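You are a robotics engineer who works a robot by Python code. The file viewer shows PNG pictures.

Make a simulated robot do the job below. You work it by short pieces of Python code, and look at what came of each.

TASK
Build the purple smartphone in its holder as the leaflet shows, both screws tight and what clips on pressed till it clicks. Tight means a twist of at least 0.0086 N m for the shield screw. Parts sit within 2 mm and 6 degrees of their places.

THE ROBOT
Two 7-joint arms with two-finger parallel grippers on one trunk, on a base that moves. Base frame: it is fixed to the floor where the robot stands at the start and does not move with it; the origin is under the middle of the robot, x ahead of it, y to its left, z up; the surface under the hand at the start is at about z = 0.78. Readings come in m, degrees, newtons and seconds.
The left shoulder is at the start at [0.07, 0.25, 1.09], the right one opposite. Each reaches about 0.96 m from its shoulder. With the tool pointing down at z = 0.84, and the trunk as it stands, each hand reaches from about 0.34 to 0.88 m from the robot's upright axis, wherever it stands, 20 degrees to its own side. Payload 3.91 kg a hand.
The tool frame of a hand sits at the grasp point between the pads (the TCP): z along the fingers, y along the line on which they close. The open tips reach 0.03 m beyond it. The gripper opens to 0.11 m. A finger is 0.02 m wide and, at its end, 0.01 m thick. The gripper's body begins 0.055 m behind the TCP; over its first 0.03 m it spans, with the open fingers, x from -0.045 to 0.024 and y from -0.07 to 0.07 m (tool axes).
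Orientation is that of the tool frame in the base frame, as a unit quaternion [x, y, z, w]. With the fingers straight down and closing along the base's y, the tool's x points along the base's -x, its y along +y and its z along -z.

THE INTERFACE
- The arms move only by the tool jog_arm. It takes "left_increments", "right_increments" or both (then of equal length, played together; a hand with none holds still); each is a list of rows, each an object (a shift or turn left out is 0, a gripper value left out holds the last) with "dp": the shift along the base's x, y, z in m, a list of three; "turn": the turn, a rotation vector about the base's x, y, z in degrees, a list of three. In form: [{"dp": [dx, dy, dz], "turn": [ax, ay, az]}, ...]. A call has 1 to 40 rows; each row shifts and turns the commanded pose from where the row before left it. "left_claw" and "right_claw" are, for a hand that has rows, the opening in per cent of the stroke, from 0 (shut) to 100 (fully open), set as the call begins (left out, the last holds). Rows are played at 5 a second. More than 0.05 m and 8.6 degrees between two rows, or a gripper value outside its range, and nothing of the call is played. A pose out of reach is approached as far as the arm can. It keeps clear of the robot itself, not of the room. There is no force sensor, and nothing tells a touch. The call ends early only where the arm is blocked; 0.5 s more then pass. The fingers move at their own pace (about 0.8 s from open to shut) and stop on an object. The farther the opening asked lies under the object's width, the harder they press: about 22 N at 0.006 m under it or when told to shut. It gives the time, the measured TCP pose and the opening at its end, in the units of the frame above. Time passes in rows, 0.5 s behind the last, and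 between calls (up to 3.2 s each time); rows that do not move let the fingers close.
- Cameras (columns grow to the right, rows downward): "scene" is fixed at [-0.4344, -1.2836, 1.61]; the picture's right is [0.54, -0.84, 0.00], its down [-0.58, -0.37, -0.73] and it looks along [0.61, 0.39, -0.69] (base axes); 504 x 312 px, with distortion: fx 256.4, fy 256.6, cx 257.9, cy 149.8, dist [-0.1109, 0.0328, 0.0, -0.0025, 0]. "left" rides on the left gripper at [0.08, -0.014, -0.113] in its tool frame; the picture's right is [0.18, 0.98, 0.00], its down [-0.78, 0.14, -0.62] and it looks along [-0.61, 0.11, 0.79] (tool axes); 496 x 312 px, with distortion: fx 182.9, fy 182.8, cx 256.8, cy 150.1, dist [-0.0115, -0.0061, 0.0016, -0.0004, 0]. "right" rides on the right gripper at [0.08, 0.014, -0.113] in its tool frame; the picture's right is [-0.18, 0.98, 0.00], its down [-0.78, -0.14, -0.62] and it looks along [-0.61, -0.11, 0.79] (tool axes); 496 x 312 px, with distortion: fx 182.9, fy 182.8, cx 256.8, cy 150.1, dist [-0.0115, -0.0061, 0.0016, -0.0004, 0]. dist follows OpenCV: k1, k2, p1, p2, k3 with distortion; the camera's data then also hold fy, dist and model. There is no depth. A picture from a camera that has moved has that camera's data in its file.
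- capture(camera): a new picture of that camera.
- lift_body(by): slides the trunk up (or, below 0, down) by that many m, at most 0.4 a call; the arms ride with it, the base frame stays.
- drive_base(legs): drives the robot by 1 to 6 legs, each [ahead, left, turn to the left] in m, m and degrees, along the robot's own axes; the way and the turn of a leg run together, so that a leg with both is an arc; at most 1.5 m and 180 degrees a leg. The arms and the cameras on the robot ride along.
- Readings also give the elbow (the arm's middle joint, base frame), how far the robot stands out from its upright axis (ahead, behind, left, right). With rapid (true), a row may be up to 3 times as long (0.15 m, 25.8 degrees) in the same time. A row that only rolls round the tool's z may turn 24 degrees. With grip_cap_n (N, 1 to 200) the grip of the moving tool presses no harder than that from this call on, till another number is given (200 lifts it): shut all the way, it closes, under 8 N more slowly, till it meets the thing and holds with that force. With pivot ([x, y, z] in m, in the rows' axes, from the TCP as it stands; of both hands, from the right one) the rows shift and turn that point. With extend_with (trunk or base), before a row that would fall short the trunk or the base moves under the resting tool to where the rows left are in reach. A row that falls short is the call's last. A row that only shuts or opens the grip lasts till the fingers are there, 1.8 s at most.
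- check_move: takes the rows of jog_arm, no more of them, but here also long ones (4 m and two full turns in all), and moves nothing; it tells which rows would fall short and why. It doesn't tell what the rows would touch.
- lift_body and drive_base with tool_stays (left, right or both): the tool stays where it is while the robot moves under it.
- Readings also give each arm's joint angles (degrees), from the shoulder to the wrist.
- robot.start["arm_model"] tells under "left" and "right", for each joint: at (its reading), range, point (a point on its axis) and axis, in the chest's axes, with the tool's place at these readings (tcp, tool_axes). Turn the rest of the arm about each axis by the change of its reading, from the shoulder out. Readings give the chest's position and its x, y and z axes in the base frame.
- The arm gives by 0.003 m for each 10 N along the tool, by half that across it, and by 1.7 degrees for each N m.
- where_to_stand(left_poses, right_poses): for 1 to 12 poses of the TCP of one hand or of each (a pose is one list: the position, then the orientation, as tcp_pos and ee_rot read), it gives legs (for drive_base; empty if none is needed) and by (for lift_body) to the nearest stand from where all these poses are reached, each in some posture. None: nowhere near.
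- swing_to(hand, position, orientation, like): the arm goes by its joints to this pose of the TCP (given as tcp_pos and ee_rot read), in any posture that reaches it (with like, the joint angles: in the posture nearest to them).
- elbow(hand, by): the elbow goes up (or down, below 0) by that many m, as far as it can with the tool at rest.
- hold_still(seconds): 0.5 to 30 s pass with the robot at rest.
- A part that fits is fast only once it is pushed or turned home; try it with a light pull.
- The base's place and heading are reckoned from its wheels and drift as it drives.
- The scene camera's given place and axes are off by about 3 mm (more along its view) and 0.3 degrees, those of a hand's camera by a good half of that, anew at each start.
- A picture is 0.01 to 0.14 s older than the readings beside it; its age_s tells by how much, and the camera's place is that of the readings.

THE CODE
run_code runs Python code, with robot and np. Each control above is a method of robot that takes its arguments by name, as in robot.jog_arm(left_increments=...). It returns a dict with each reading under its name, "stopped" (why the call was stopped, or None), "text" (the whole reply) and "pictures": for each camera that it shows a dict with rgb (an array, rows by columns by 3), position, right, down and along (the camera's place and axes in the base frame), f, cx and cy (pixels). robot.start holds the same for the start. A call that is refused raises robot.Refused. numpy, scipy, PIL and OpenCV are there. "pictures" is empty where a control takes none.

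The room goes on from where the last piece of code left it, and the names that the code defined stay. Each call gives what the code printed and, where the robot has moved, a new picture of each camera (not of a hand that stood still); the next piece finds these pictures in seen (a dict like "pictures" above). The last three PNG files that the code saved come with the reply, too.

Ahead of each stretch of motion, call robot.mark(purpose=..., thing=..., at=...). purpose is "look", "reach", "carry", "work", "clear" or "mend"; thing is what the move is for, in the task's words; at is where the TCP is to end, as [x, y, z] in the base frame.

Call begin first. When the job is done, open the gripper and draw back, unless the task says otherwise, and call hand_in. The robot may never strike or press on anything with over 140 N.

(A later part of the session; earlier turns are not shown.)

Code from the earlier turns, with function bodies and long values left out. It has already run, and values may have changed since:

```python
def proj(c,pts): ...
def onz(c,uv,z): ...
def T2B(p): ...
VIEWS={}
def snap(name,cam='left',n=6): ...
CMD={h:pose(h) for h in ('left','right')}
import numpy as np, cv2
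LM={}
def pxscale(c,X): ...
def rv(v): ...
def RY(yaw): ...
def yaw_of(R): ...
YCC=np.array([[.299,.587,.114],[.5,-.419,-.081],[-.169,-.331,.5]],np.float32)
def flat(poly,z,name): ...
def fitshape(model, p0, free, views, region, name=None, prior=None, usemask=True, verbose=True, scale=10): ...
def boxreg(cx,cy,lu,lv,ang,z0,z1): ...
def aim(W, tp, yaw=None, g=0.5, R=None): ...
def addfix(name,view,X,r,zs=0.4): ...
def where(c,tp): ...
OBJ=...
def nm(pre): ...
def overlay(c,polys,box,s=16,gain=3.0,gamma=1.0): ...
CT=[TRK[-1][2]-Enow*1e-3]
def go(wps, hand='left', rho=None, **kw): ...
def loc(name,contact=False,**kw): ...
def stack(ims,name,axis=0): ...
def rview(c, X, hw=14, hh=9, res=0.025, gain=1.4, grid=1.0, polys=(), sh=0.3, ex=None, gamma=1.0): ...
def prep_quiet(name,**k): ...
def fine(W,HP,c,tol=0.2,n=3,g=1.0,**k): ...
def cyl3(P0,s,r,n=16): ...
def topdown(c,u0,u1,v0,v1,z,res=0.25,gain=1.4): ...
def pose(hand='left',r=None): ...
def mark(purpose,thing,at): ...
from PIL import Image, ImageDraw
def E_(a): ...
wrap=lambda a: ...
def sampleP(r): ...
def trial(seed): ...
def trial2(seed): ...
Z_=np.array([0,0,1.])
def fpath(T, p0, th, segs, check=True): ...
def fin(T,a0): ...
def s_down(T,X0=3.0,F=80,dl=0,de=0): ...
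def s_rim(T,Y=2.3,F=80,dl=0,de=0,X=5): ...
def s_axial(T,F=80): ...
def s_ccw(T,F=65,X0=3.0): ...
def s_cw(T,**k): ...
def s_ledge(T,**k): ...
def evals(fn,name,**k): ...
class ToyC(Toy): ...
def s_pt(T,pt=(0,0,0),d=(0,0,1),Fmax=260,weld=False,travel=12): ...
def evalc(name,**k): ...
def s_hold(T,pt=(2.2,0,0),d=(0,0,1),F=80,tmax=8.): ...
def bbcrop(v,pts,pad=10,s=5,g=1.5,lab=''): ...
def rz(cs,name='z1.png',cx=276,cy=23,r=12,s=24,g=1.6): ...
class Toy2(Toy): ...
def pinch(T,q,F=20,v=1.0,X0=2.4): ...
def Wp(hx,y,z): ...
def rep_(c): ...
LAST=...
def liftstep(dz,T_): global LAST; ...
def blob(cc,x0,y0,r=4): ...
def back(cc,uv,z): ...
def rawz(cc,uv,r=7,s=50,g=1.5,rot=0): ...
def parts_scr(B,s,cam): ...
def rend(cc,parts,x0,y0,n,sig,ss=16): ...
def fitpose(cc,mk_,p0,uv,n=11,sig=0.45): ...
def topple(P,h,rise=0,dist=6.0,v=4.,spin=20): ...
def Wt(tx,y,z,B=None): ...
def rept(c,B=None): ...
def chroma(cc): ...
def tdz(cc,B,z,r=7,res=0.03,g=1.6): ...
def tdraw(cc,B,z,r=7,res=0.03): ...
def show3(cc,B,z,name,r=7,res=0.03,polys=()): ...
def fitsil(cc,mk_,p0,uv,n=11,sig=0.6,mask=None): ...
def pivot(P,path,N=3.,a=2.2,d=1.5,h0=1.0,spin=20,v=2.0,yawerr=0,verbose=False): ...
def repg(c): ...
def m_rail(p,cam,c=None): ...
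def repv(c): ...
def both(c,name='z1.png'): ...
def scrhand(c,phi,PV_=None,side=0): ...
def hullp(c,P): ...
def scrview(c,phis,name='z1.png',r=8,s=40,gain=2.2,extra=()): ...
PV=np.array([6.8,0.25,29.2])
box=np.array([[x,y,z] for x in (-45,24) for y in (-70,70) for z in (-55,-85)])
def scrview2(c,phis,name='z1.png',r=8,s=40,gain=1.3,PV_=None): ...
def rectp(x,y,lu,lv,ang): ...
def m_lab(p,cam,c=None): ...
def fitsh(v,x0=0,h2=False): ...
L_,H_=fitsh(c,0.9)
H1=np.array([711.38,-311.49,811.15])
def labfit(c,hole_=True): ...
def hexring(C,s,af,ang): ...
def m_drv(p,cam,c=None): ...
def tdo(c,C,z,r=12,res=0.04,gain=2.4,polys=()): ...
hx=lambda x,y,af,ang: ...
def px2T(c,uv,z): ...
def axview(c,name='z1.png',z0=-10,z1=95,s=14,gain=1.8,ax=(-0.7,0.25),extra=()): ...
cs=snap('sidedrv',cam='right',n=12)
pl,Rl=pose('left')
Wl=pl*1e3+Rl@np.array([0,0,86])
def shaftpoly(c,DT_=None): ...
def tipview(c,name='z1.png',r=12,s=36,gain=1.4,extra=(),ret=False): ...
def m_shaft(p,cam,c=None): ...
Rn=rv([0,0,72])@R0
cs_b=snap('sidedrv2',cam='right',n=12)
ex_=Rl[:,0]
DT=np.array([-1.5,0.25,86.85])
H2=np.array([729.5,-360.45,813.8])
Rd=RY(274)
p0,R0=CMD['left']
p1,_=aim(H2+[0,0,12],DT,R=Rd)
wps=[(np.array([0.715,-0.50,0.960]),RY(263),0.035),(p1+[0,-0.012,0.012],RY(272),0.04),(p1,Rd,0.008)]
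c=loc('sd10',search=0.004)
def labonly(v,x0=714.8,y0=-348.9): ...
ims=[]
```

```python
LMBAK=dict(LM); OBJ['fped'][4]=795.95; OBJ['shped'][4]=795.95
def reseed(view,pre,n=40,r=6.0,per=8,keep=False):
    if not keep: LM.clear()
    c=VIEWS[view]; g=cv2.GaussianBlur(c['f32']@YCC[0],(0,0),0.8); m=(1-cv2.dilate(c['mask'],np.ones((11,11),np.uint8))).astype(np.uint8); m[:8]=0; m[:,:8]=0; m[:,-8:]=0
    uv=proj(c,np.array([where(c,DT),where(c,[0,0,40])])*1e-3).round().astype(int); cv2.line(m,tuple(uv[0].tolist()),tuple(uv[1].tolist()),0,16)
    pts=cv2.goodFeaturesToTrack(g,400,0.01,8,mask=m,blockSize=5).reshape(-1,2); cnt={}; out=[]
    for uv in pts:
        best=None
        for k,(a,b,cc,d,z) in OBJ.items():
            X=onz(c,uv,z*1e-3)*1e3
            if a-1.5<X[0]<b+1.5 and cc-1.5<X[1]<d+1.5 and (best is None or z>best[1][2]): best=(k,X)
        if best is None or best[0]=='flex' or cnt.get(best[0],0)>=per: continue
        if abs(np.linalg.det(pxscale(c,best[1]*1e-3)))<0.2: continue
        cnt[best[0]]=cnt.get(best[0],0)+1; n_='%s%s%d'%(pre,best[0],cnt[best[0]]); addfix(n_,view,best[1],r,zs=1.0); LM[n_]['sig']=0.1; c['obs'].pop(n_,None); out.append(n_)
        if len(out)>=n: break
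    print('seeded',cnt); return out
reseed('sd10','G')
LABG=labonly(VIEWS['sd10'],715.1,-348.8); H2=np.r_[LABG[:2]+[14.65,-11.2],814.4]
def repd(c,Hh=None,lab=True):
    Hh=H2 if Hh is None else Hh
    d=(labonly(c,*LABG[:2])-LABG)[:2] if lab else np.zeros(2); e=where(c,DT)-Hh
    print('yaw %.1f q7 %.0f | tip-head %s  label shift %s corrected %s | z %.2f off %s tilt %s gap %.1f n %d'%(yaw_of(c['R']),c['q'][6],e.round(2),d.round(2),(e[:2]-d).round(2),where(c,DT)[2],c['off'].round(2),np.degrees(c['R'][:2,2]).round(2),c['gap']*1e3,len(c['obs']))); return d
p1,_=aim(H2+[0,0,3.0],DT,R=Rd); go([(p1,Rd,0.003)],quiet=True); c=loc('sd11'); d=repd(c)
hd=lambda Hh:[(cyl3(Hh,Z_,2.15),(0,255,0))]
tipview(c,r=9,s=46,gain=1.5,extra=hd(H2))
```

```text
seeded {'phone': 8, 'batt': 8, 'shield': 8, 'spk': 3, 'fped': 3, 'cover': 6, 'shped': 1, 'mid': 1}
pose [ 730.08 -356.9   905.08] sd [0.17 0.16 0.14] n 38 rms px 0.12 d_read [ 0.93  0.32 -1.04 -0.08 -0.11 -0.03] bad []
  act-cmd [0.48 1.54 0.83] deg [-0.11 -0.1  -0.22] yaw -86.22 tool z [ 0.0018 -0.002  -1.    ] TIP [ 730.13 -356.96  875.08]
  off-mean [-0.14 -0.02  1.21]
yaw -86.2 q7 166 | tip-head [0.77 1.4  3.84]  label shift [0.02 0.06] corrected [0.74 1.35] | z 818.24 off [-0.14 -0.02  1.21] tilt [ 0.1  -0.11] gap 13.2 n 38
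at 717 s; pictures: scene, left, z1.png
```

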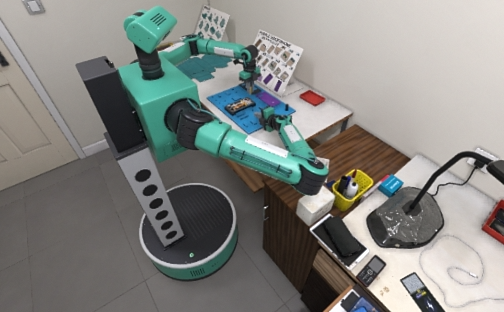

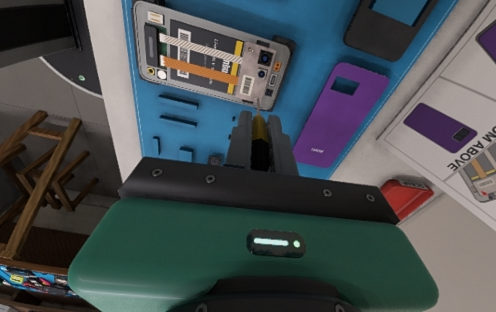

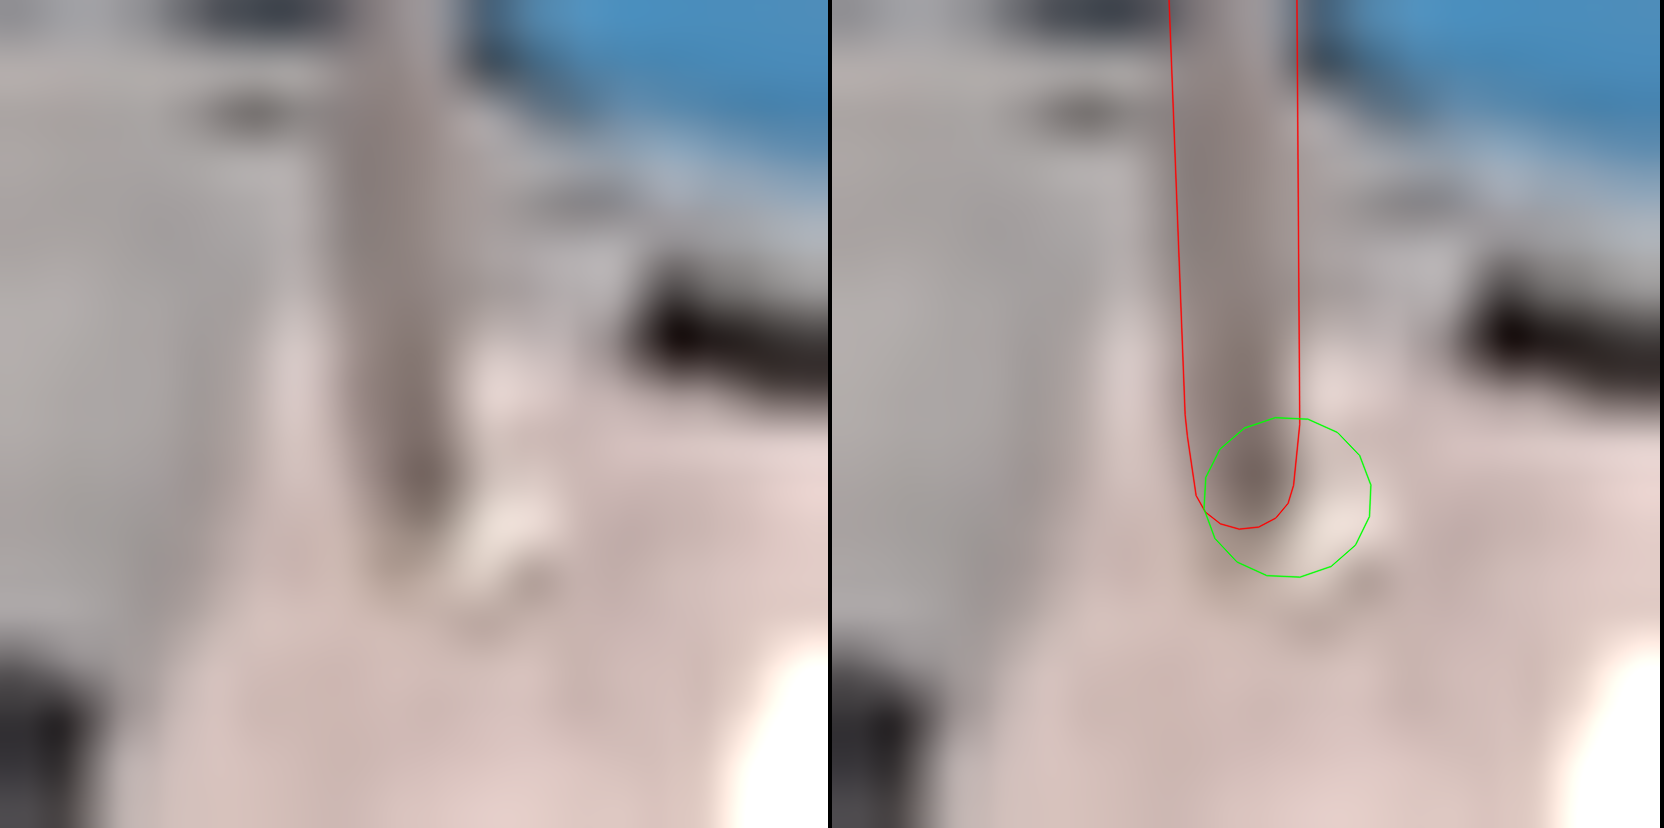

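```python
mark('work','first screw: tighten',(H2-Rd@DT)*1e-3)
p0,R0=CMD['left']; e=where(c,DT)-H2
go([(p0+np.r_[-e[:2]*0.9,-2.2]*1e-3,None,0.002)],quiet=True); c=prep_quiet('sd12'); d=repd(c)
c=fine(H2+np.r_[d,0],DT,c,tol=0.2,n=2,g=0.85); d=repd(c)
tipview(c,r=9,s=46,gain=1.5,extra=hd(H2))
```

```text
yaw -86.2 q7 166 | tip-head [-0.14  0.01  0.96]  label shift [0.06 0.06] corrected [-0.2  -0.05] | z 815.36 off [-0.16 -0.17  0.34] tilt [ 0.06 -0.1 ] gap 13.2 n 37
wrist [0.17 0.04] -> err [-0.25 -0.08  0.99] gap 0.0132 q [ 86.8  32.3 -84.6 103.8 -91.9  94.1 166.2]
wrist [0.21 0.07] -> err [-0.19 -0.02  1.08] gap 0.0132 q [ 86.8  32.3 -84.6 103.8 -91.9  94.1 166.2]
yaw -86.2 q7 166 | tip-head [-0.13  0.03  1.08]  label shift [0.06 0.09] corrected [-0.19 -0.06] | z 815.48 off [-0.2  -0.18  0.33] tilt [ 0.08 -0.1 ] gap 13.2 n 37
at 718 s; pictures: scene, z1.png
```

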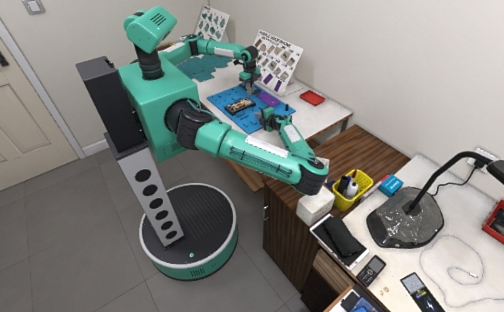

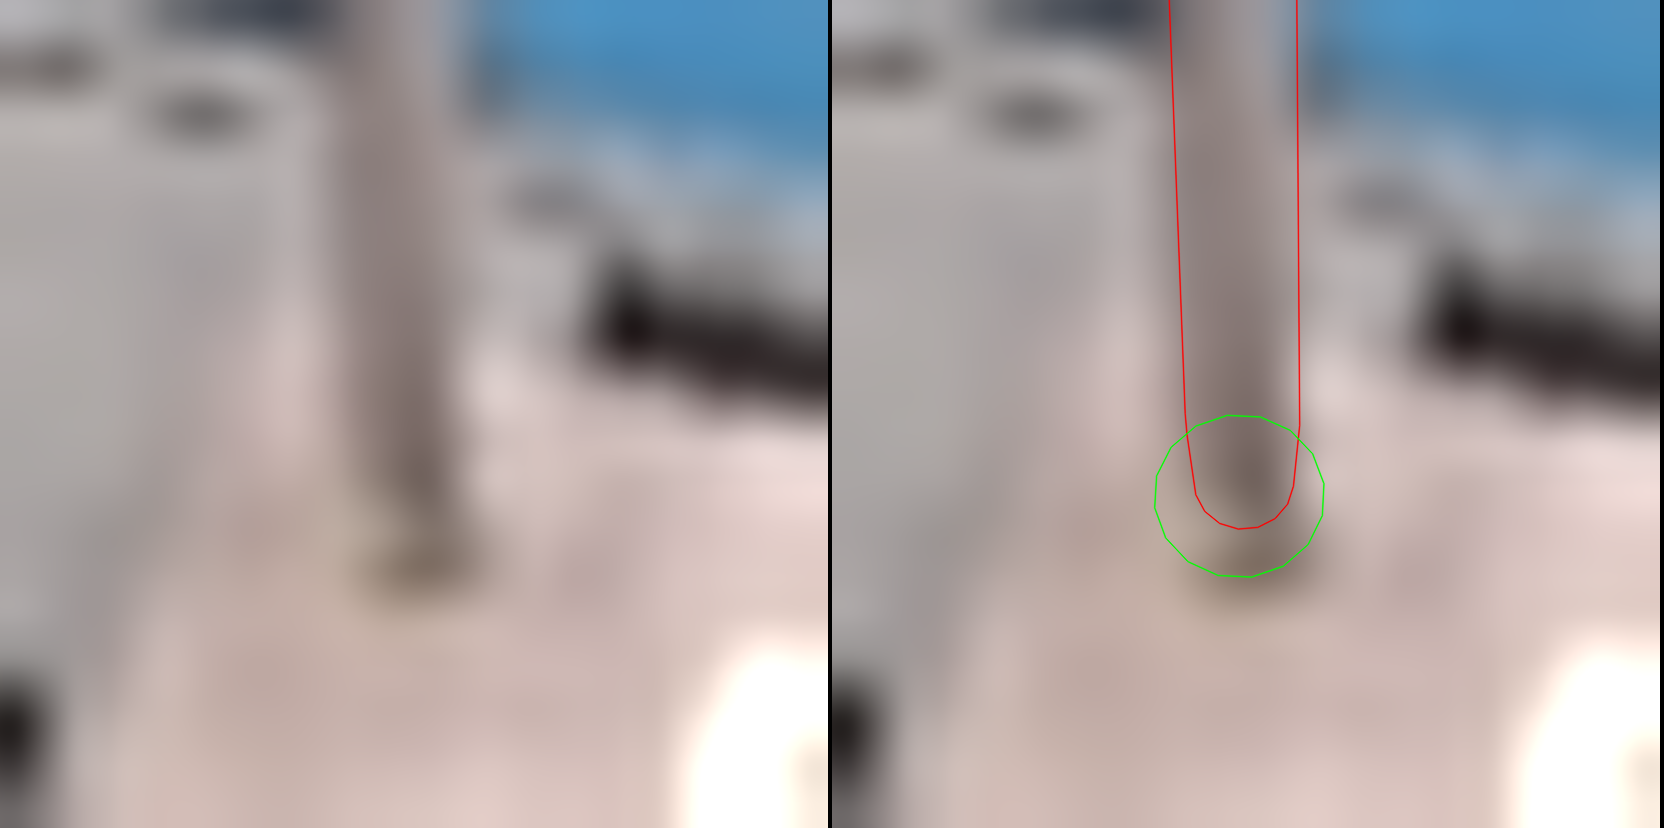

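```python
p0,R0=CMD['left']
go([(p0+[0,0,-0.0016],None,0.0008)],quiet=True); c=prep_quiet('sd13',contact=True); d=repd(c)
p0,R0=CMD['left']
go([(p0+[0,0,-0.0014],None,0.0007)],quiet=True); c=prep_quiet('sd14',contact=True); d=repd(c)
tipview(c,r=9,s=46,gain=1.5,extra=hd(H2))
```

```text
yaw -86.2 q7 166 | tip-head [-0.17  0.86 -1.31]  label shift [0.03 0.06] corrected [-0.2  0.8] | z 813.09 off [-0.17  0.8  -0.59] tilt [ 0.09 -0.15] gap 13.2 n 37
yaw -86.2 q7 166 | tip-head [-0.09  0.77 -1.39]  label shift [0.03 0.08] corrected [-0.12  0.68] | z 813.01 off [-0.13  0.58  0.73] tilt [ 0.11 -0.07] gap 13.2 n 37
at 720 s; pictures: scene, z1.png
```

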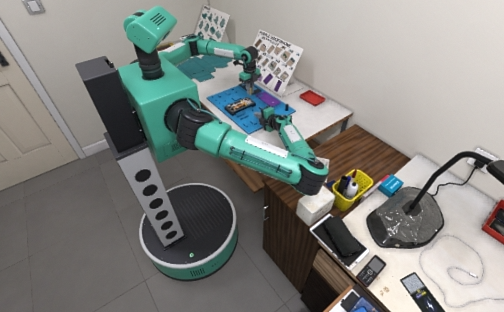

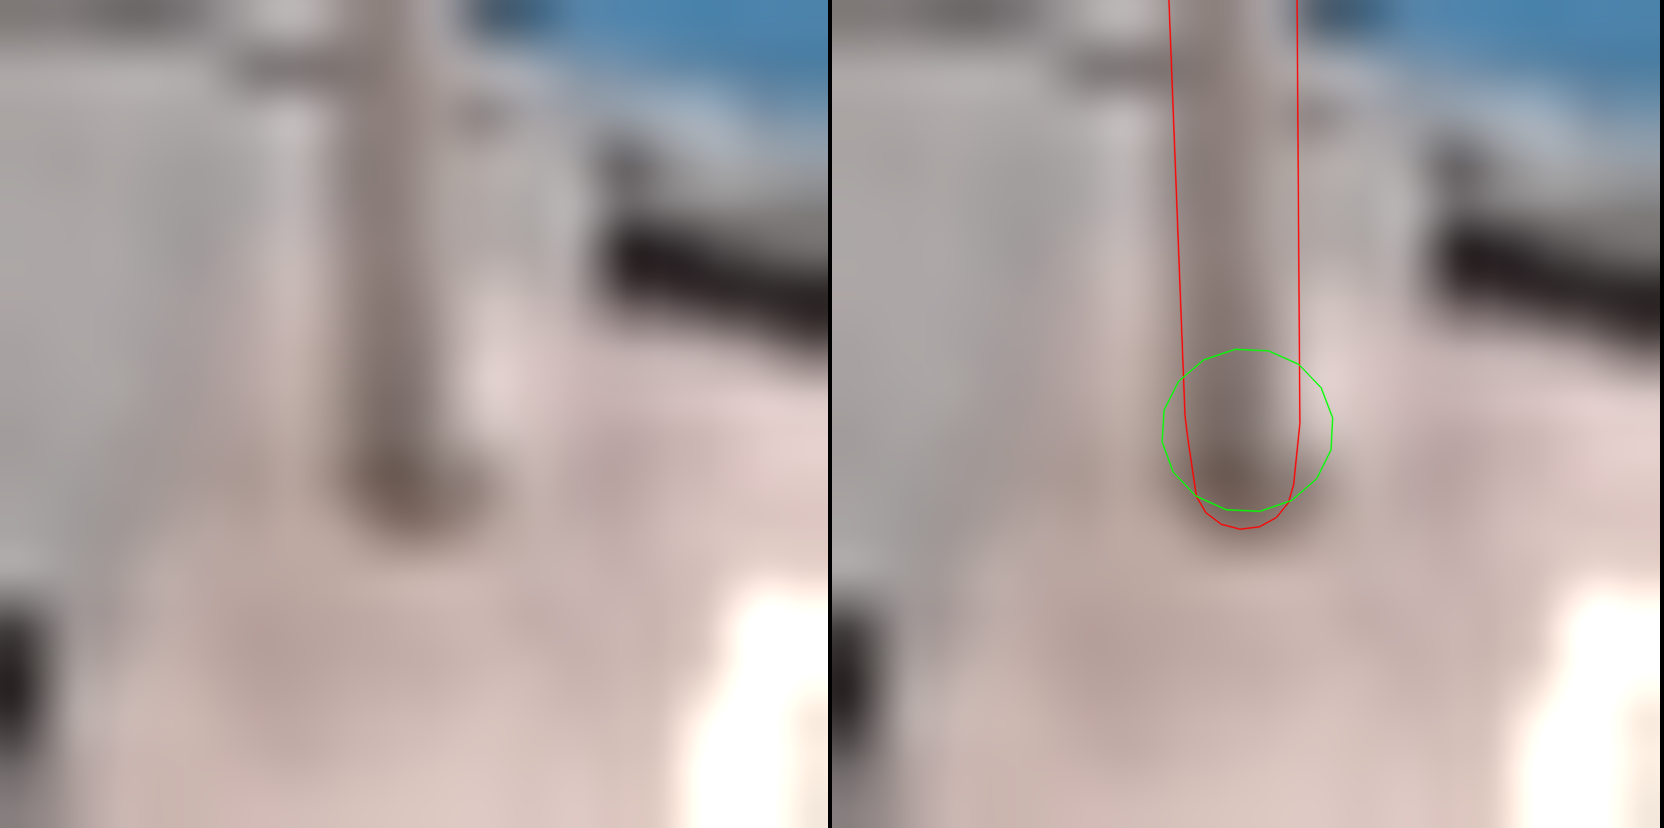

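```python
AX0=np.array([-0.7,0.25,0.])
def stroke(dyaw,shift=(0,0,0),pre=None,w=8.0):
    global LAST
    p0,R0=CMD['left']; De=(DT-AX0)*1e-3; n=max(1,int(np.ceil(abs(dyaw)/w))); rows=[]; prev=np.zeros(3); tot=np.zeros(3)
    if pre is not None: rows.append({'dp':T2B(np.array(pre)*1e-3).tolist()}); tot=np.array(pre)*1e-3
    for k in range(1,n+1):
        Rk=rv([0,0,dyaw*k/n])@R0; pk=-(Rk-R0)@De+np.array(shift)*1e-3*k/n
        rows.append({'dp':T2B(pk-prev).tolist(),'turn':T2B(np.array([0,0,dyaw/n])).tolist()}); prev=pk
    while rows:
        LAST=robot.jog_arm(left_increments=rows[:40]); rows=rows[40:]
        if LAST['stopped']: print('STOPPED',LAST['stopped']); break
    dcal=tot+prev-(Rk-R0)@AX0*1e-3; CMD['left']=(p0+dcal,Rk); CT[0]=CT[0]+dcal
def lookd(Hh=None,lab=False):
    c=prep_quiet(nm('sd'),contact=True,search=0.003); repd(c,Hh,lab); return c
p0,R0=CMD['left']; go([(p0+[0.0001,-0.0007,-0.0005],None,0.0005)],quiet=True); c=lookd()
stroke(-45); c=lookd(); stroke(-45); c=lookd()
tipview(c,r=9,s=46,gain=1.5,extra=hd(H2-[0,0,1]))
```

```text
yaw -86.2 q7 166 | tip-head [-0.09  0.78 -1.36]  label shift [0. 0.] corrected [-0.09  0.78] | z 813.04 off [-0.57  0.85  1.27] tilt [0.34 0.22] gap 13.2 n 37
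yaw -130.8 q7 122 | tip-head [-0.58  0.26 -1.51]  label shift [0. 0.] corrected [-0.58  0.26] | z 812.89 off [-1.25  0.19  1.12] tilt [0.52 0.02] gap 13.2 n 30
yaw -175.9 q7 76 | tip-head [ 0.06  0.93 -0.93]  label shift [0. 0.] corrected [0.06 0.93] | z 813.47 off [0.22 0.87 1.69] tilt [-0.17 -0.36] gap 13.2 n 12
at 723 s; pictures: scene, left, z1.png
```

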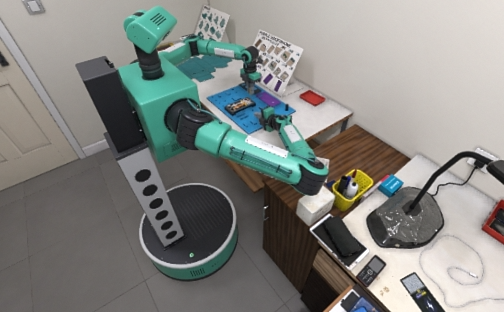

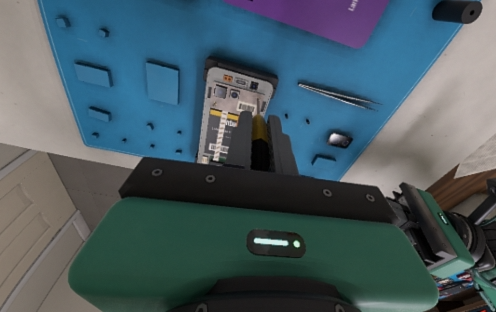

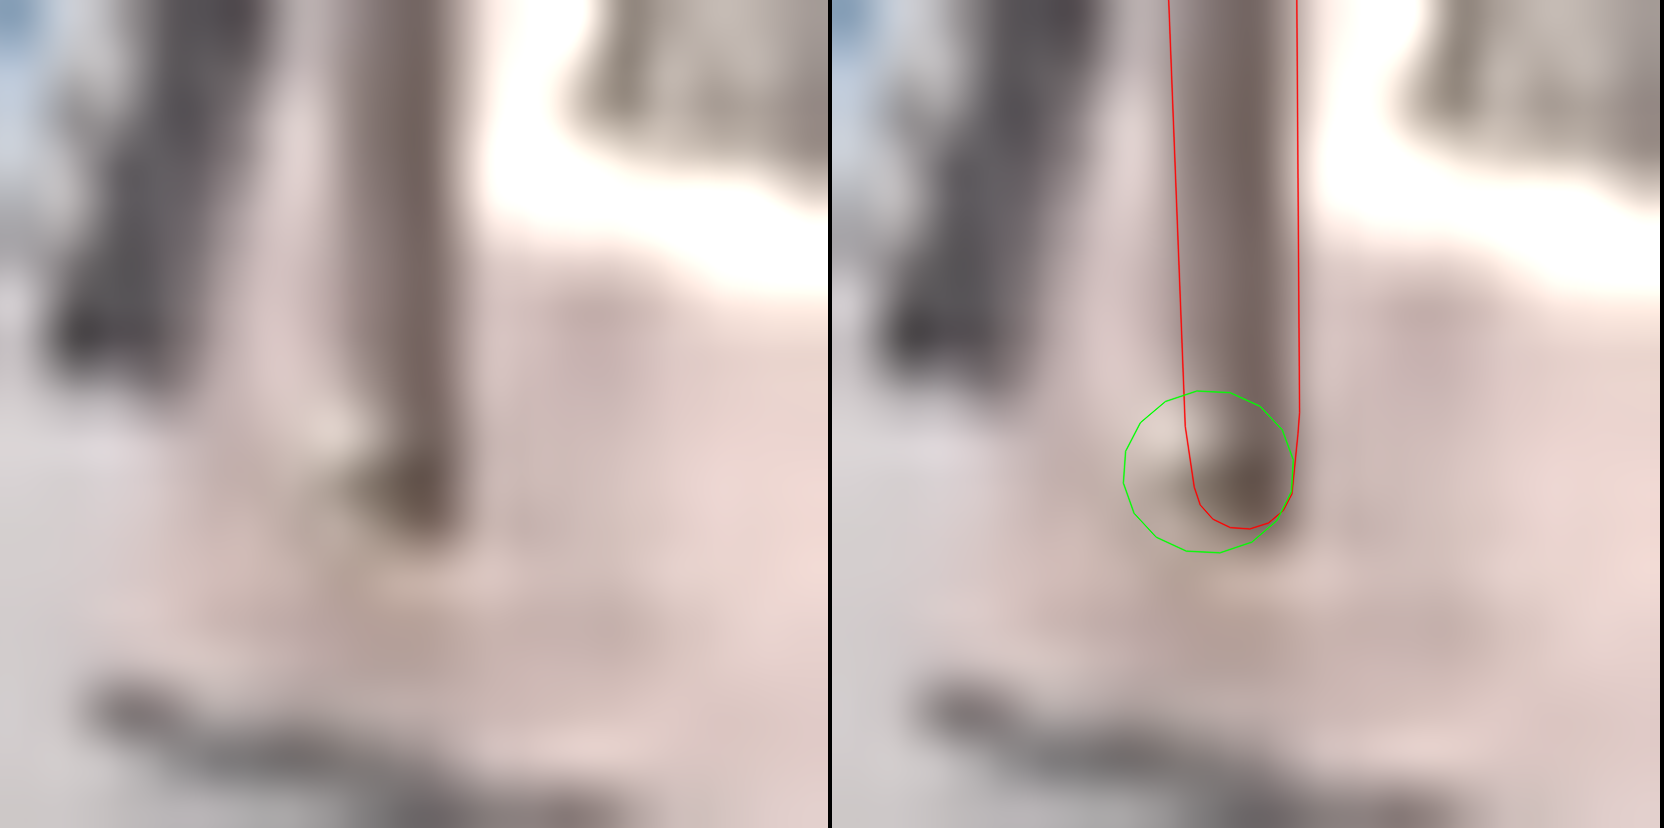

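```python
def Rside(az,pitch,rho):
    z=np.array([np.cos(np.radians(az))*np.cos(np.radians(pitch)),np.sin(np.radians(az))*np.cos(np.radians(pitch)),-np.sin(np.radians(pitch))]); x0=np.array([np.sin(np.radians(az)),-np.cos(np.radians(az)),0]); y0=np.cross(z,x0)
    x=np.cos(np.radians(rho))*x0+np.sin(np.radians(rho))*y0; return np.c_[x,np.cross(z,x),z]
pr,Rr=pose('right'); cr=snap(nm('R'),cam='right',n=2)
camo=Rr.T@(cr['position']-pr)*1e3; print(camo)
def simcam(p,R):
    v=dict(cr); dR=R@Rr.T; v['position']=p+R@camo*1e-3
    for k in ('right','down','along'): v[k]=dR@cr[k]
    return v
for az,pitch,rho,cam_ in ((88,2,10,(733,-460,849)),(86,2,10,(735,-460,849)),(90,3,12,(738,-458,848))):
    R=Rside(az,pitch,rho); p=(np.array(cam_)-R@camo)*1e-3; v=simcam(p,R)
    print(az,'TCP',(p*1e3).round(),'uv',proj(v,np.array([[729.6,-360.4,813],[711.4,-311.5,813]])*1e-3).round().tolist(),'tip',(p*1e3+R@[0,0,31]).round())
    print((p*1e3+box@R.T).round().tolist())
Rs=Rside(90,3,12); ps=(np.array([738,-458,848.])-Rs@camo)*1e-3
p0,R0=CMD['right']; print(p0,pr)
wr=[(p0+[0.004,0.05,0.012],Rside(90,9,6),0.025),(ps+[0,-0.03,0.002],Rs,0.025),(ps,Rs,0.012)]
go(wr,hand='right',check=True)
```

```text
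[  79.42955681   13.98889647 -113.86968991]
88 TCP [ 661. -343.  873.] uv [[334.0, -5.0], [312.0, 34.0]] tip [ 662. -312.  871.]
[[627.0, -394.0, 951.0], [626.0, -424.0, 952.0], [603.0, -398.0, 813.0], [602.0, -428.0, 814.0], [695.0, -397.0, 939.0], [694.0, -427.0, 940.0], [671.0, -401.0, 801.0], [670.0, -431.0, 802.0]]
86 TCP [ 667. -340.  873.] uv [[336.0, 10.0], [314.0, 46.0]] tip [ 670. -309.  871.]
[[632.0, -390.0, 951.0], [630.0, -420.0, 952.0], [607.0, -393.0, 813.0], [605.0, -423.0, 814.0], [699.0, -395.0, 939.0], [697.0, -425.0, 940.0], [675.0, -398.0, 801.0], [673.0, -428.0, 802.0]]
90 TCP [ 663. -343.  872.] uv [[330.0, -1.0], [308.0, 34.0]] tip [ 663. -312.  871.]
[[634.0, -394.0, 953.0], [634.0, -424.0, 954.0], [605.0, -401.0, 816.0], [605.0, -431.0, 818.0], [701.0, -394.0, 938.0], [701.0, -424.0, 940.0], [672.0, -401.0, 802.0], [672.0, -431.0, 803.0]]
[ 0.64094337 -0.54302589  0.87      ] [ 0.6398411  -0.54073556  0.865     ]
11 every row is in reach
at 723 s; pictures: scene
```

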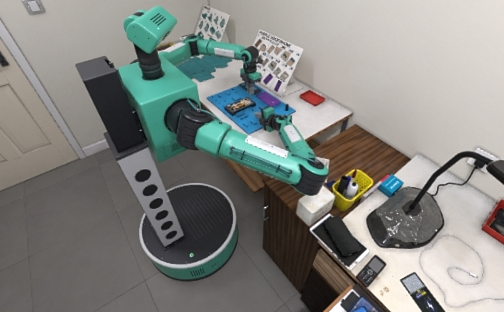

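```python
Rs=Rside(87,3,10); ps=(np.array([744,-480,852.])-Rs@camo)*1e-3; v=simcam(ps,Rs)
print('TCP',(ps*1e3).round(),'uv',proj(v,np.array([[729.6,-360.4,813],[711.4,-311.5,813]])*1e-3).round().tolist(),'tip',(ps*1e3+Rs@[0,0,31]).round()); print((ps*1e3+box@Rs.T).round().tolist())
CMD['right']=pose('right'); p0,R0=CMD['right']
mark('look','screws: side view of bit and head',ps)
wr=[(p0+[0.006,0.05,0.016],Rside(89,9,5),0.022),(ps+[-0.002,-0.035,0.003],Rs,0.025),(ps,Rs,0.012)]
go(wr,hand='right',hold=1); print(LAST['right_elbow'],LAST['chest position'],LAST['left_joint angles'])
cr=snap('Rs1',cam='right',n=8)
Image.fromarray(rview(cr,[722,-350,818],hw=26,hh=14,res=0.035,gain=1.3)).save('z1.png')
```

```text
TCP [ 674. -361.  874.] uv [[325.0, 27.0], [309.0, 51.0]] tip [ 676. -330.  872.]
[[640.0, -410.0, 953.0], [638.0, -440.0, 955.0], [615.0, -416.0, 815.0], [613.0, -446.0, 817.0], [707.0, -414.0, 941.0], [706.0, -444.0, 943.0], [683.0, -420.0, 803.0], [681.0, -450.0, 805.0]]
t=725.6 p [ 0.6742 -0.3589  0.8739] err mm [-0.2  2.1  0.3] deg [-0.1   0.16  0.09] gap 0.0 q [61.1, 31.1, -85.4, 105.7, -25.4, 13.7, 7.9]
[0.2199, -1.0374, 0.9192] [0.018, -0.498, 1.0863] [86.6, 32.3, -84.7, 103.5, -92.0, 93.7, 75.8]
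at 726 s; pictures: scene, right, z1.png
```

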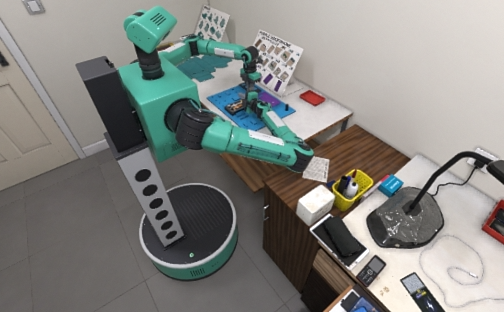

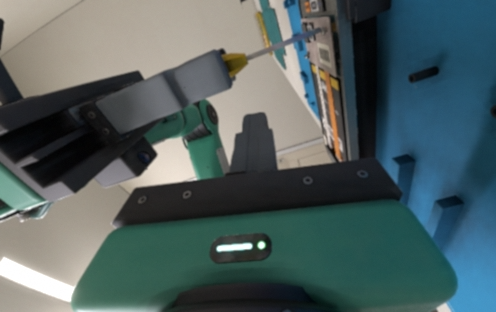

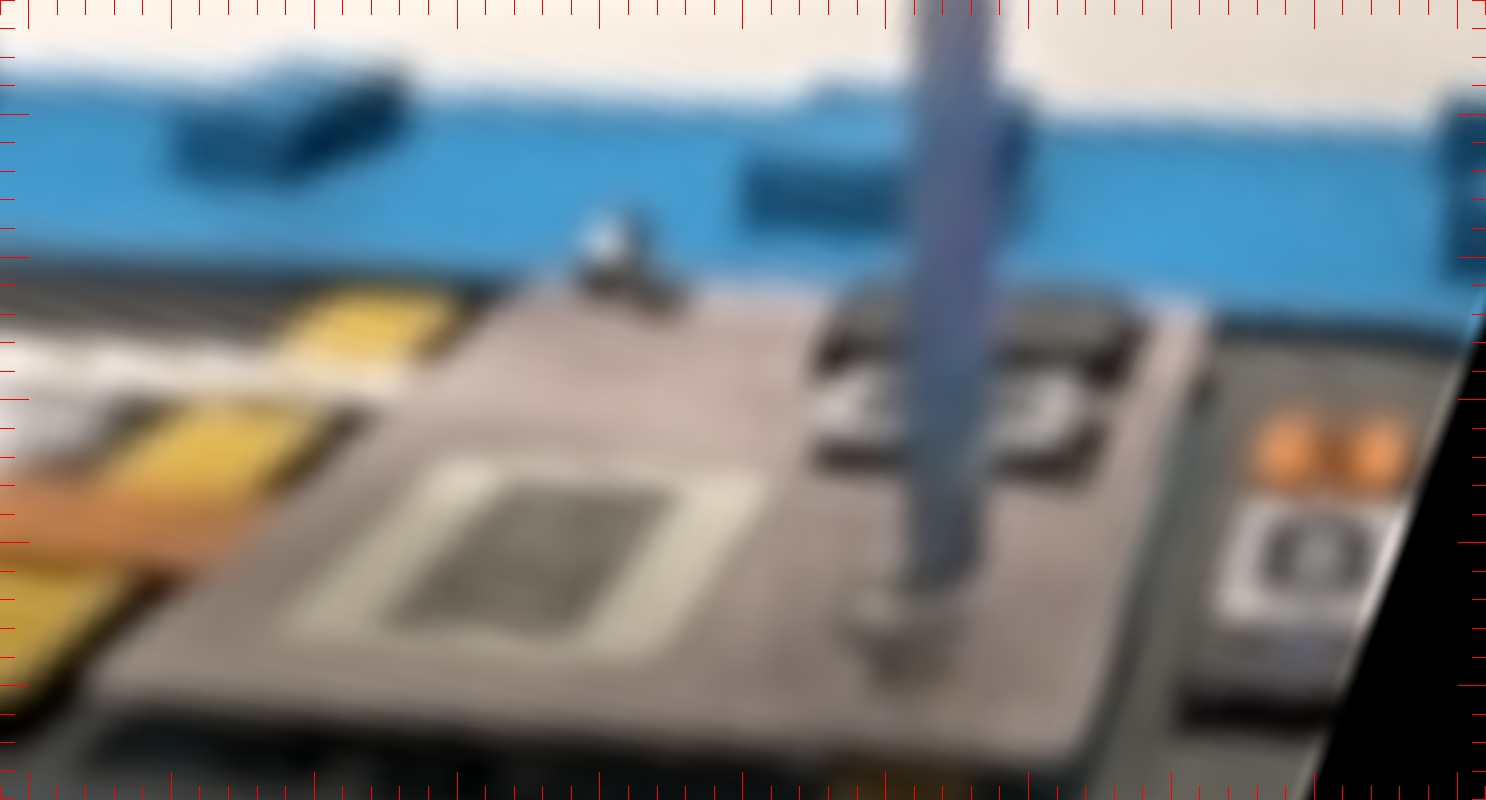

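```python
def m_shield(p,cam,c=None):
    return flat(rectp(p['x'],p['y'],L_['lu'],L_['lv'],p['ang']),p['z'],'l')+flat(rectp(p['x']+L_['bx'],p['y']+L_['by'],6.8,18,p['ang']),p['z'],'b')
def calr(cr,verbose=True):
    q=fitshape(m_shield,dict(x=LABG[0],y=LABG[1],z=811.15,ang=-0.8),['x','z'],[cr],boxreg(LABG[0],LABG[1],19,34,0,811,811.3),'z2.png' if verbose else None,usemask=False,verbose=verbose)
    return np.array([q['x']-LABG[0],0,q['z']-811.15])
dR_=calr(cr); print(dR_)
RPOS=cr['position']-dR_*1e-3; RAX={k:cr[k].copy() for k in ('right','down','along')}
def rs(name=None,n=8):
    v=snap(name or nm('Rs'),cam='right',n=n); v['position']=RPOS.copy(); v.update({k:a.copy() for k,a in RAX.items()}); return v
cr=rs()
HA=np.r_[LABG[:2]+[14.8,-11.55],811.15]; HB=np.r_[LABG[:2]+[-3.4,37.5],811.15]
def sv(v,Hh,gain=1.7,res=0.016,hw=6,hh=5,polys=None):
    pl=[(cyl3(Hh,Z_,1.25),(255,255,0)),(np.array([Hh,Hh+[0,0,6]]),(255,255,0))] if polys is None else polys
    return rview(v,Hh+[0,0,3],hw=hw,hh=hh,res=res,gain=gain,polys=pl,sh=0.6)
Image.fromarray(np.concatenate([sv(cr,HB),sv(cr,HA)],1)).save('z1.png')
```

```text
x=714.15(0.10) z=811.41(0.07) rms 10.3
[-1.01135323  0.          0.25565983]
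at 726 s; pictures: z2.png, z1.png
```

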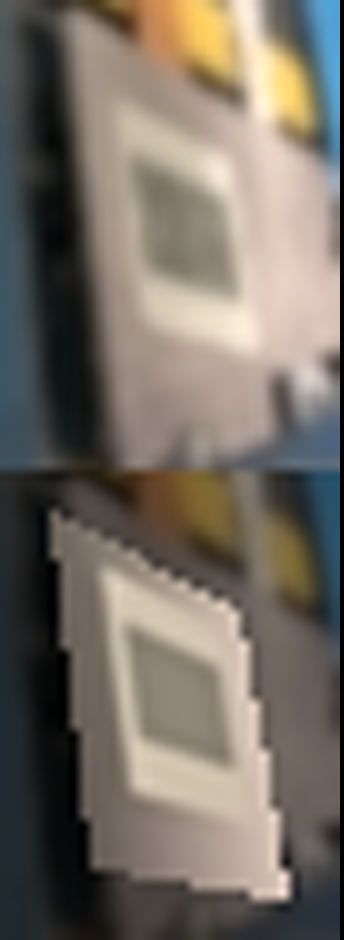

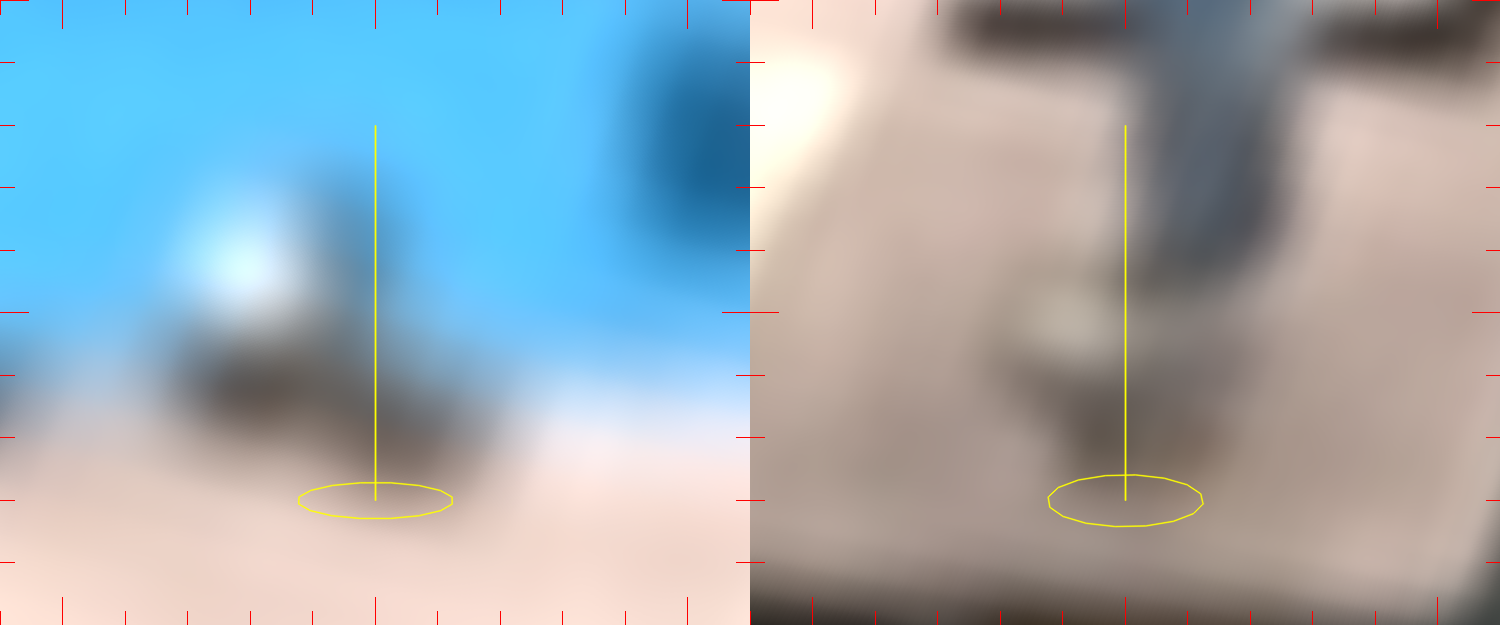

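```python
ims=[]
for k in ('in2','in3','in4','in5','in6'):
    v=VIEWS[k]; uv=proj(v,where(v,PV+[1,0,1])*1e-3).round().astype(int).ravel(); b_=(uv[0]-6,uv[1]-7,uv[0]+6,uv[1]+7)
    pl=[(hullp(v,P),(255,0,0)) for P,k_ in parts_scr(*scrhand(v,-3),v['position']*1e3) if k_ in('sk','side')]+[(cyl3(H1,Z_,1.25),(255,255,0))]
    ims.append(np.concatenate([overlay(v,[],b_,s=32,gain=2.6,gamma=0.9),overlay(v,pl,b_,s=32,gain=2.6,gamma=0.9)],0))
stack(ims,'z1.png',axis=1)
for k in LMBAK:
    if k[0] in 'E': LM[k]=LMBAK[k]
c=lookd(lab=False)
tipview(c,'z2.png',r=9,s=46,gain=1.5,extra=hd(HA+[0,0,2.4]))
```

```text
yaw -176.3 q7 76 | tip-head [ 0.06  1.31 -0.69]  label shift [0. 0.] corrected [0.06 1.31] | z 813.71 off [0.05 1.27 1.92] tilt [-0.06 -0.38] gap 13.2 n 23
at 726 s; pictures: z1.png, z2.png
```

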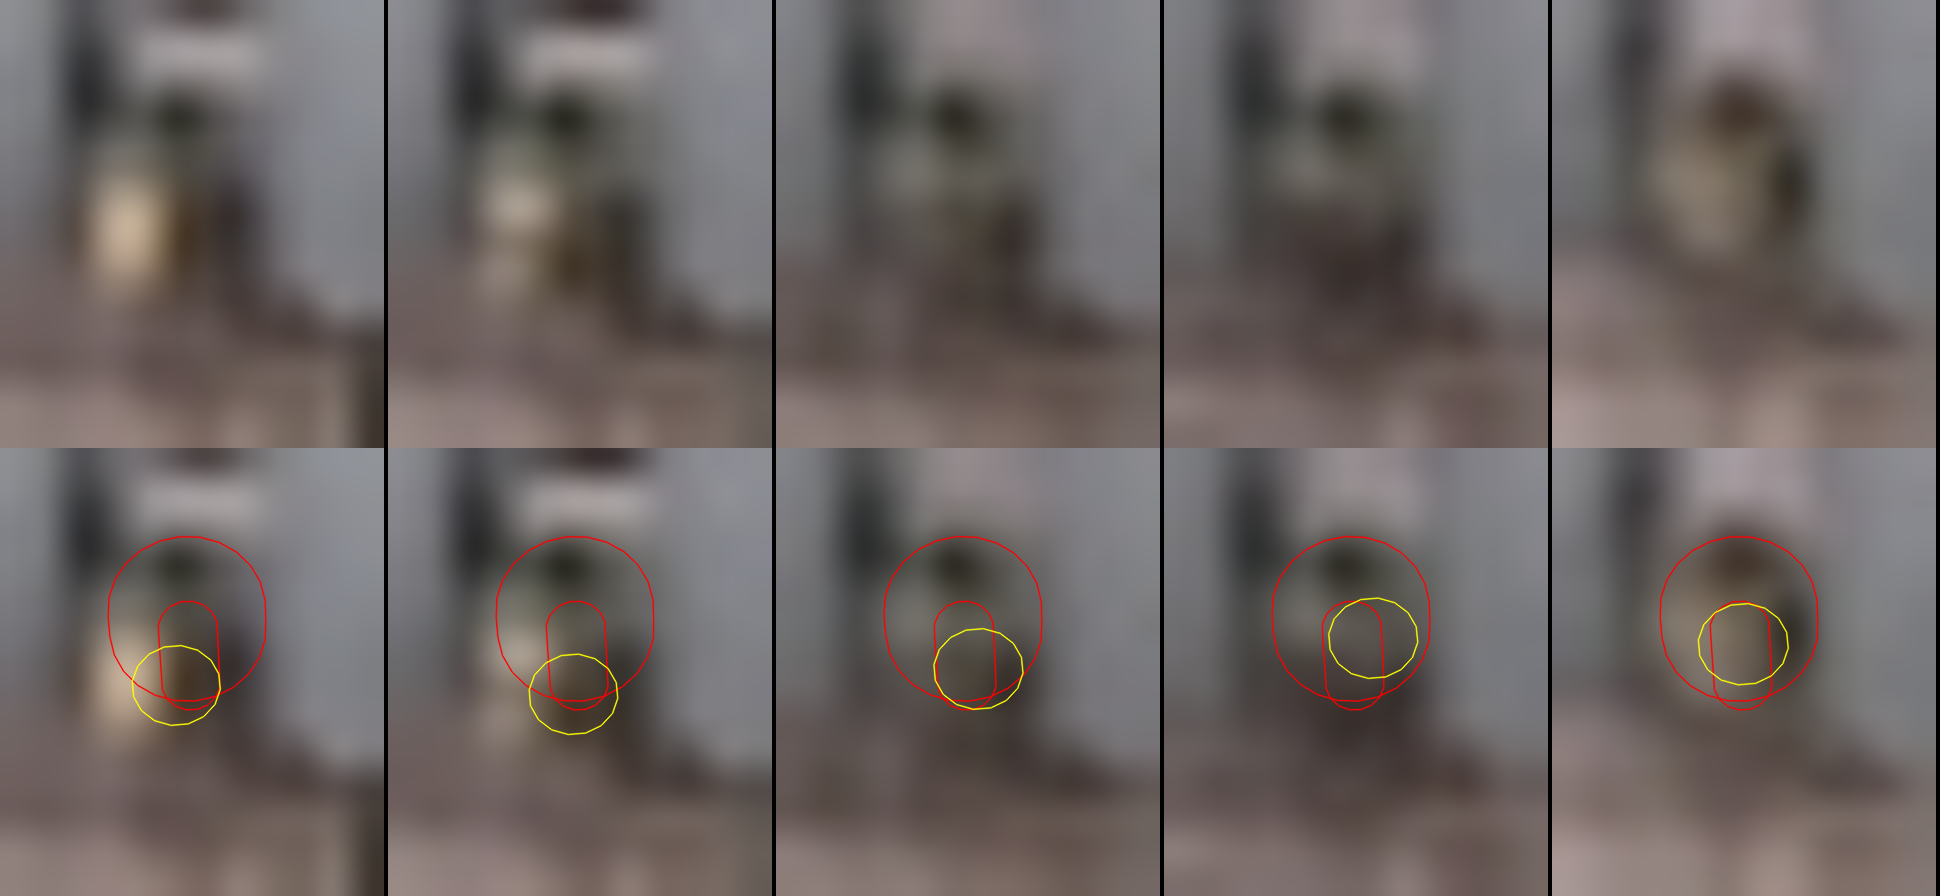

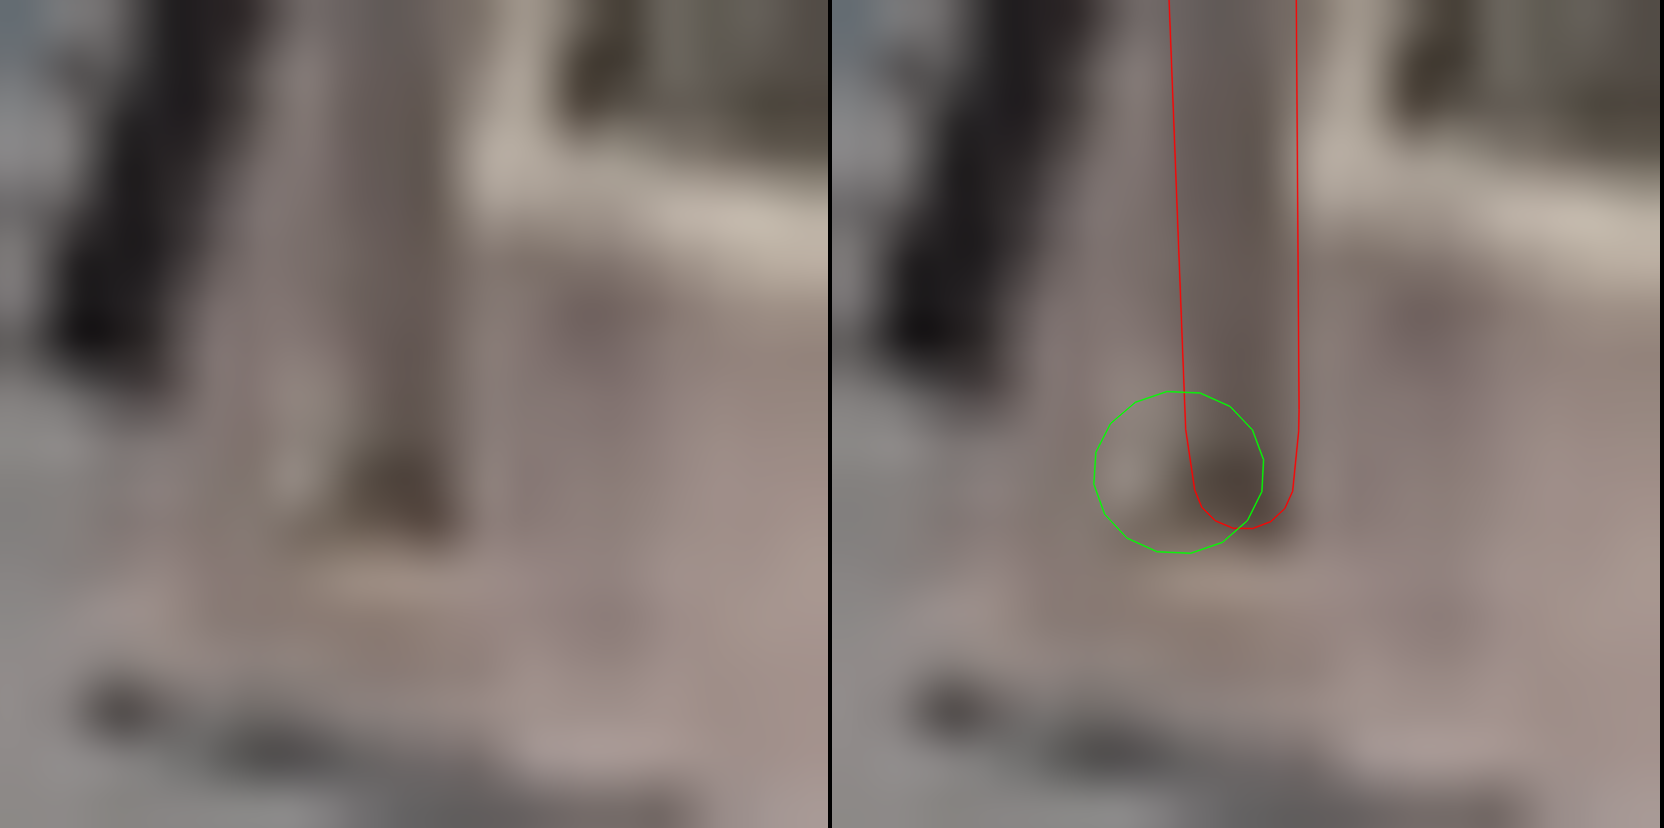

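```python
p0,R0=CMD['left']; o=c['off']
go([(p0+[0,0,0.0035],None,0.0015),(p0+np.array([-1.2+0.0,-1.5+1.0,3.7])*1e-3,None,0.001)],quiet=True)
c=lookd(HA+[0,0,2.5]); cr=rs()
stack([sv(cr,HA),cv2.resize(tipview(c,r=8,s=39,gain=2.0,extra=hd(HA+[0,0,2.5]),ret=True)[1],(625,625))],'z1.png',axis=1)
```

```text
yaw -176.3 q7 76 | tip-head [-1.5   1.01  2.18]  label shift [0. 0.] corrected [-1.5   1.01] | z 815.83 off [-0.05  0.93  0.34] tilt [-0.13 -0.26] gap 13.2 n 22
at 727 s; pictures: scene, z1.png
```

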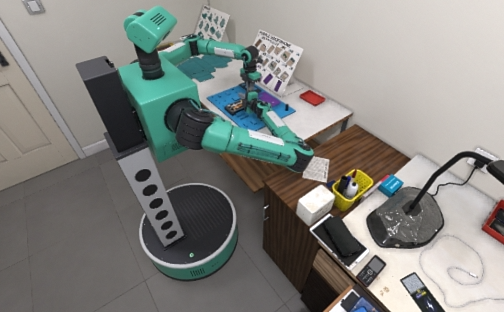

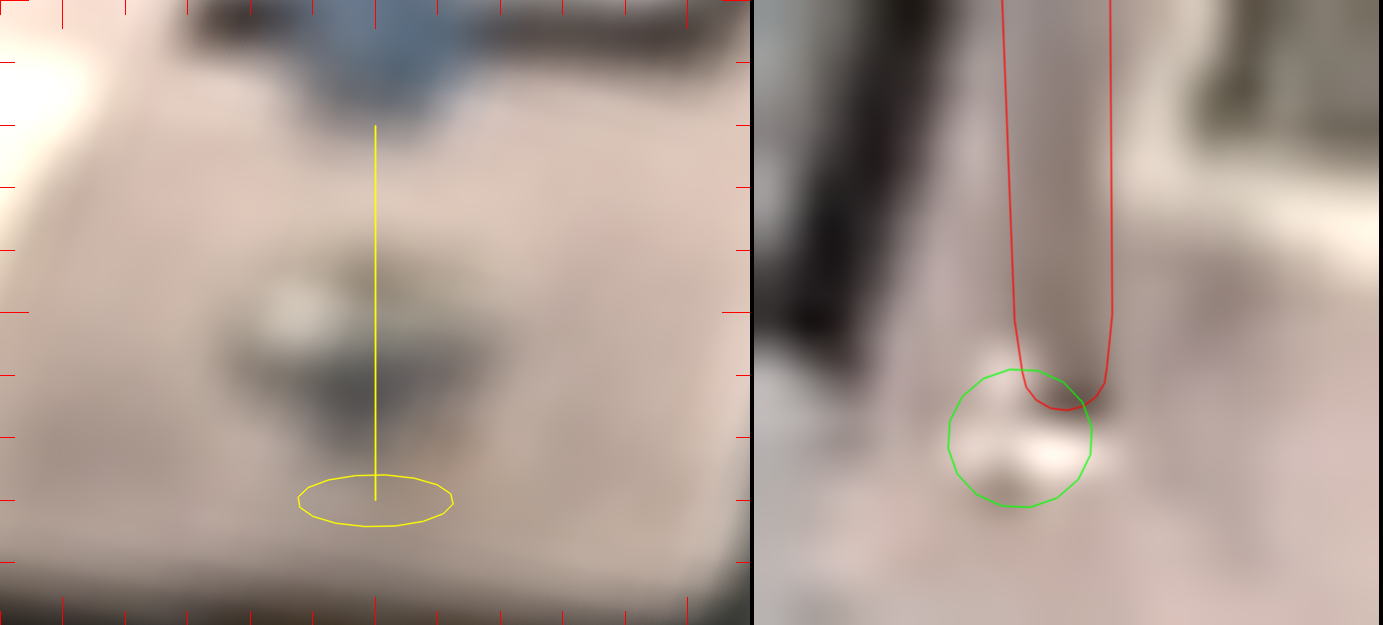

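```python
def hprof(v):
    f=v['f32']; y_=(f[...,0]+f[...,1])/2-f[...,2]; s_=y_/np.maximum(f.mean(2),20); return s_
ks=['sidedrvL','sd10','sd12','sd14']+[k for k in VIEWS if k.startswith('sd_')][-5:]
print(ks); ims=[]
for k in ks:
    v=VIEWS[k]; im=cv2.resize(np.clip(v['f32'][92:176,244:278]*(200/np.percentile(v['f32'][118:140,255:266,0],90)),0,255).astype(np.uint8),None,fx=6.4,fy=12,interpolation=cv2.INTER_CUBIC); cv2.putText(im,k,(5,20),0,0.6,(0,255,0),2); ims.append(im)
    s_=hprof(v)[:,257:263].mean(1); yy=np.arange(105,125); thr=0.5*s_[122:132].mean(); i=[j for j in range(106,124) if s_[j]<thr<=s_[j+1]]
    r_=v['f32'][:,258:263,0].mean(1); hi=r_[130:136].mean(); lo=r_[146:152].mean(); t2=(hi+lo)/2; i2=[j for j in range(132,150) if r_[j]>t2>=r_[j+1]]
    print(k,[round(j+(thr-s_[j])/(s_[j+1]-s_[j]),2) for j in i],[round(j+(r_[j]-t2)/(r_[j]-r_[j+1]),2) for j in i2])
Image.fromarray(np.concatenate(ims,1)).save('z1.png')
pl,Rl=pose('left'); Image.fromarray(rview(cr,HA+[0,0,45],hw=30,hh=50,res=0.08,gain=1.4,polys=[(np.array([where(c,DT),where(c,[-0.7,0.25,31.2]),where(c,[-0.7,0.25,-20])]),(255,0,0)),(np.array([where(c,[x,16.85,z]) for x,z in ((-10.7,10),(-10.7,31.2),(9.3,31.2),(9.3,10))]),(0,255,0))])).save('z2.png')
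```

```text
['sidedrvL', 'sd10', 'sd12', 'sd14', 'sd_266', 'sd_267', 'sd_268', 'sd_271', 'sd_272']
sidedrvL [np.float32(115.59)] [np.float32(138.16)]
sd10 [np.float32(116.73)] [np.float32(138.18)]
sd12 [np.float32(116.7)] [np.float32(138.16)]
sd14 [np.float32(116.57)] [np.float32(138.17)]
sd_266 [np.float32(116.51)] [np.float32(138.2)]
sd_267 [np.float32(116.67)] [np.float32(138.2)]
sd_268 [np.float32(116.52)] [np.float32(138.2)]
sd_271 [np.float32(115.56)] [np.float32(138.2)]
sd_272 [np.float32(115.89)] [np.float32(138.21)]
at 727 s; pictures: z1.png, z2.png
```

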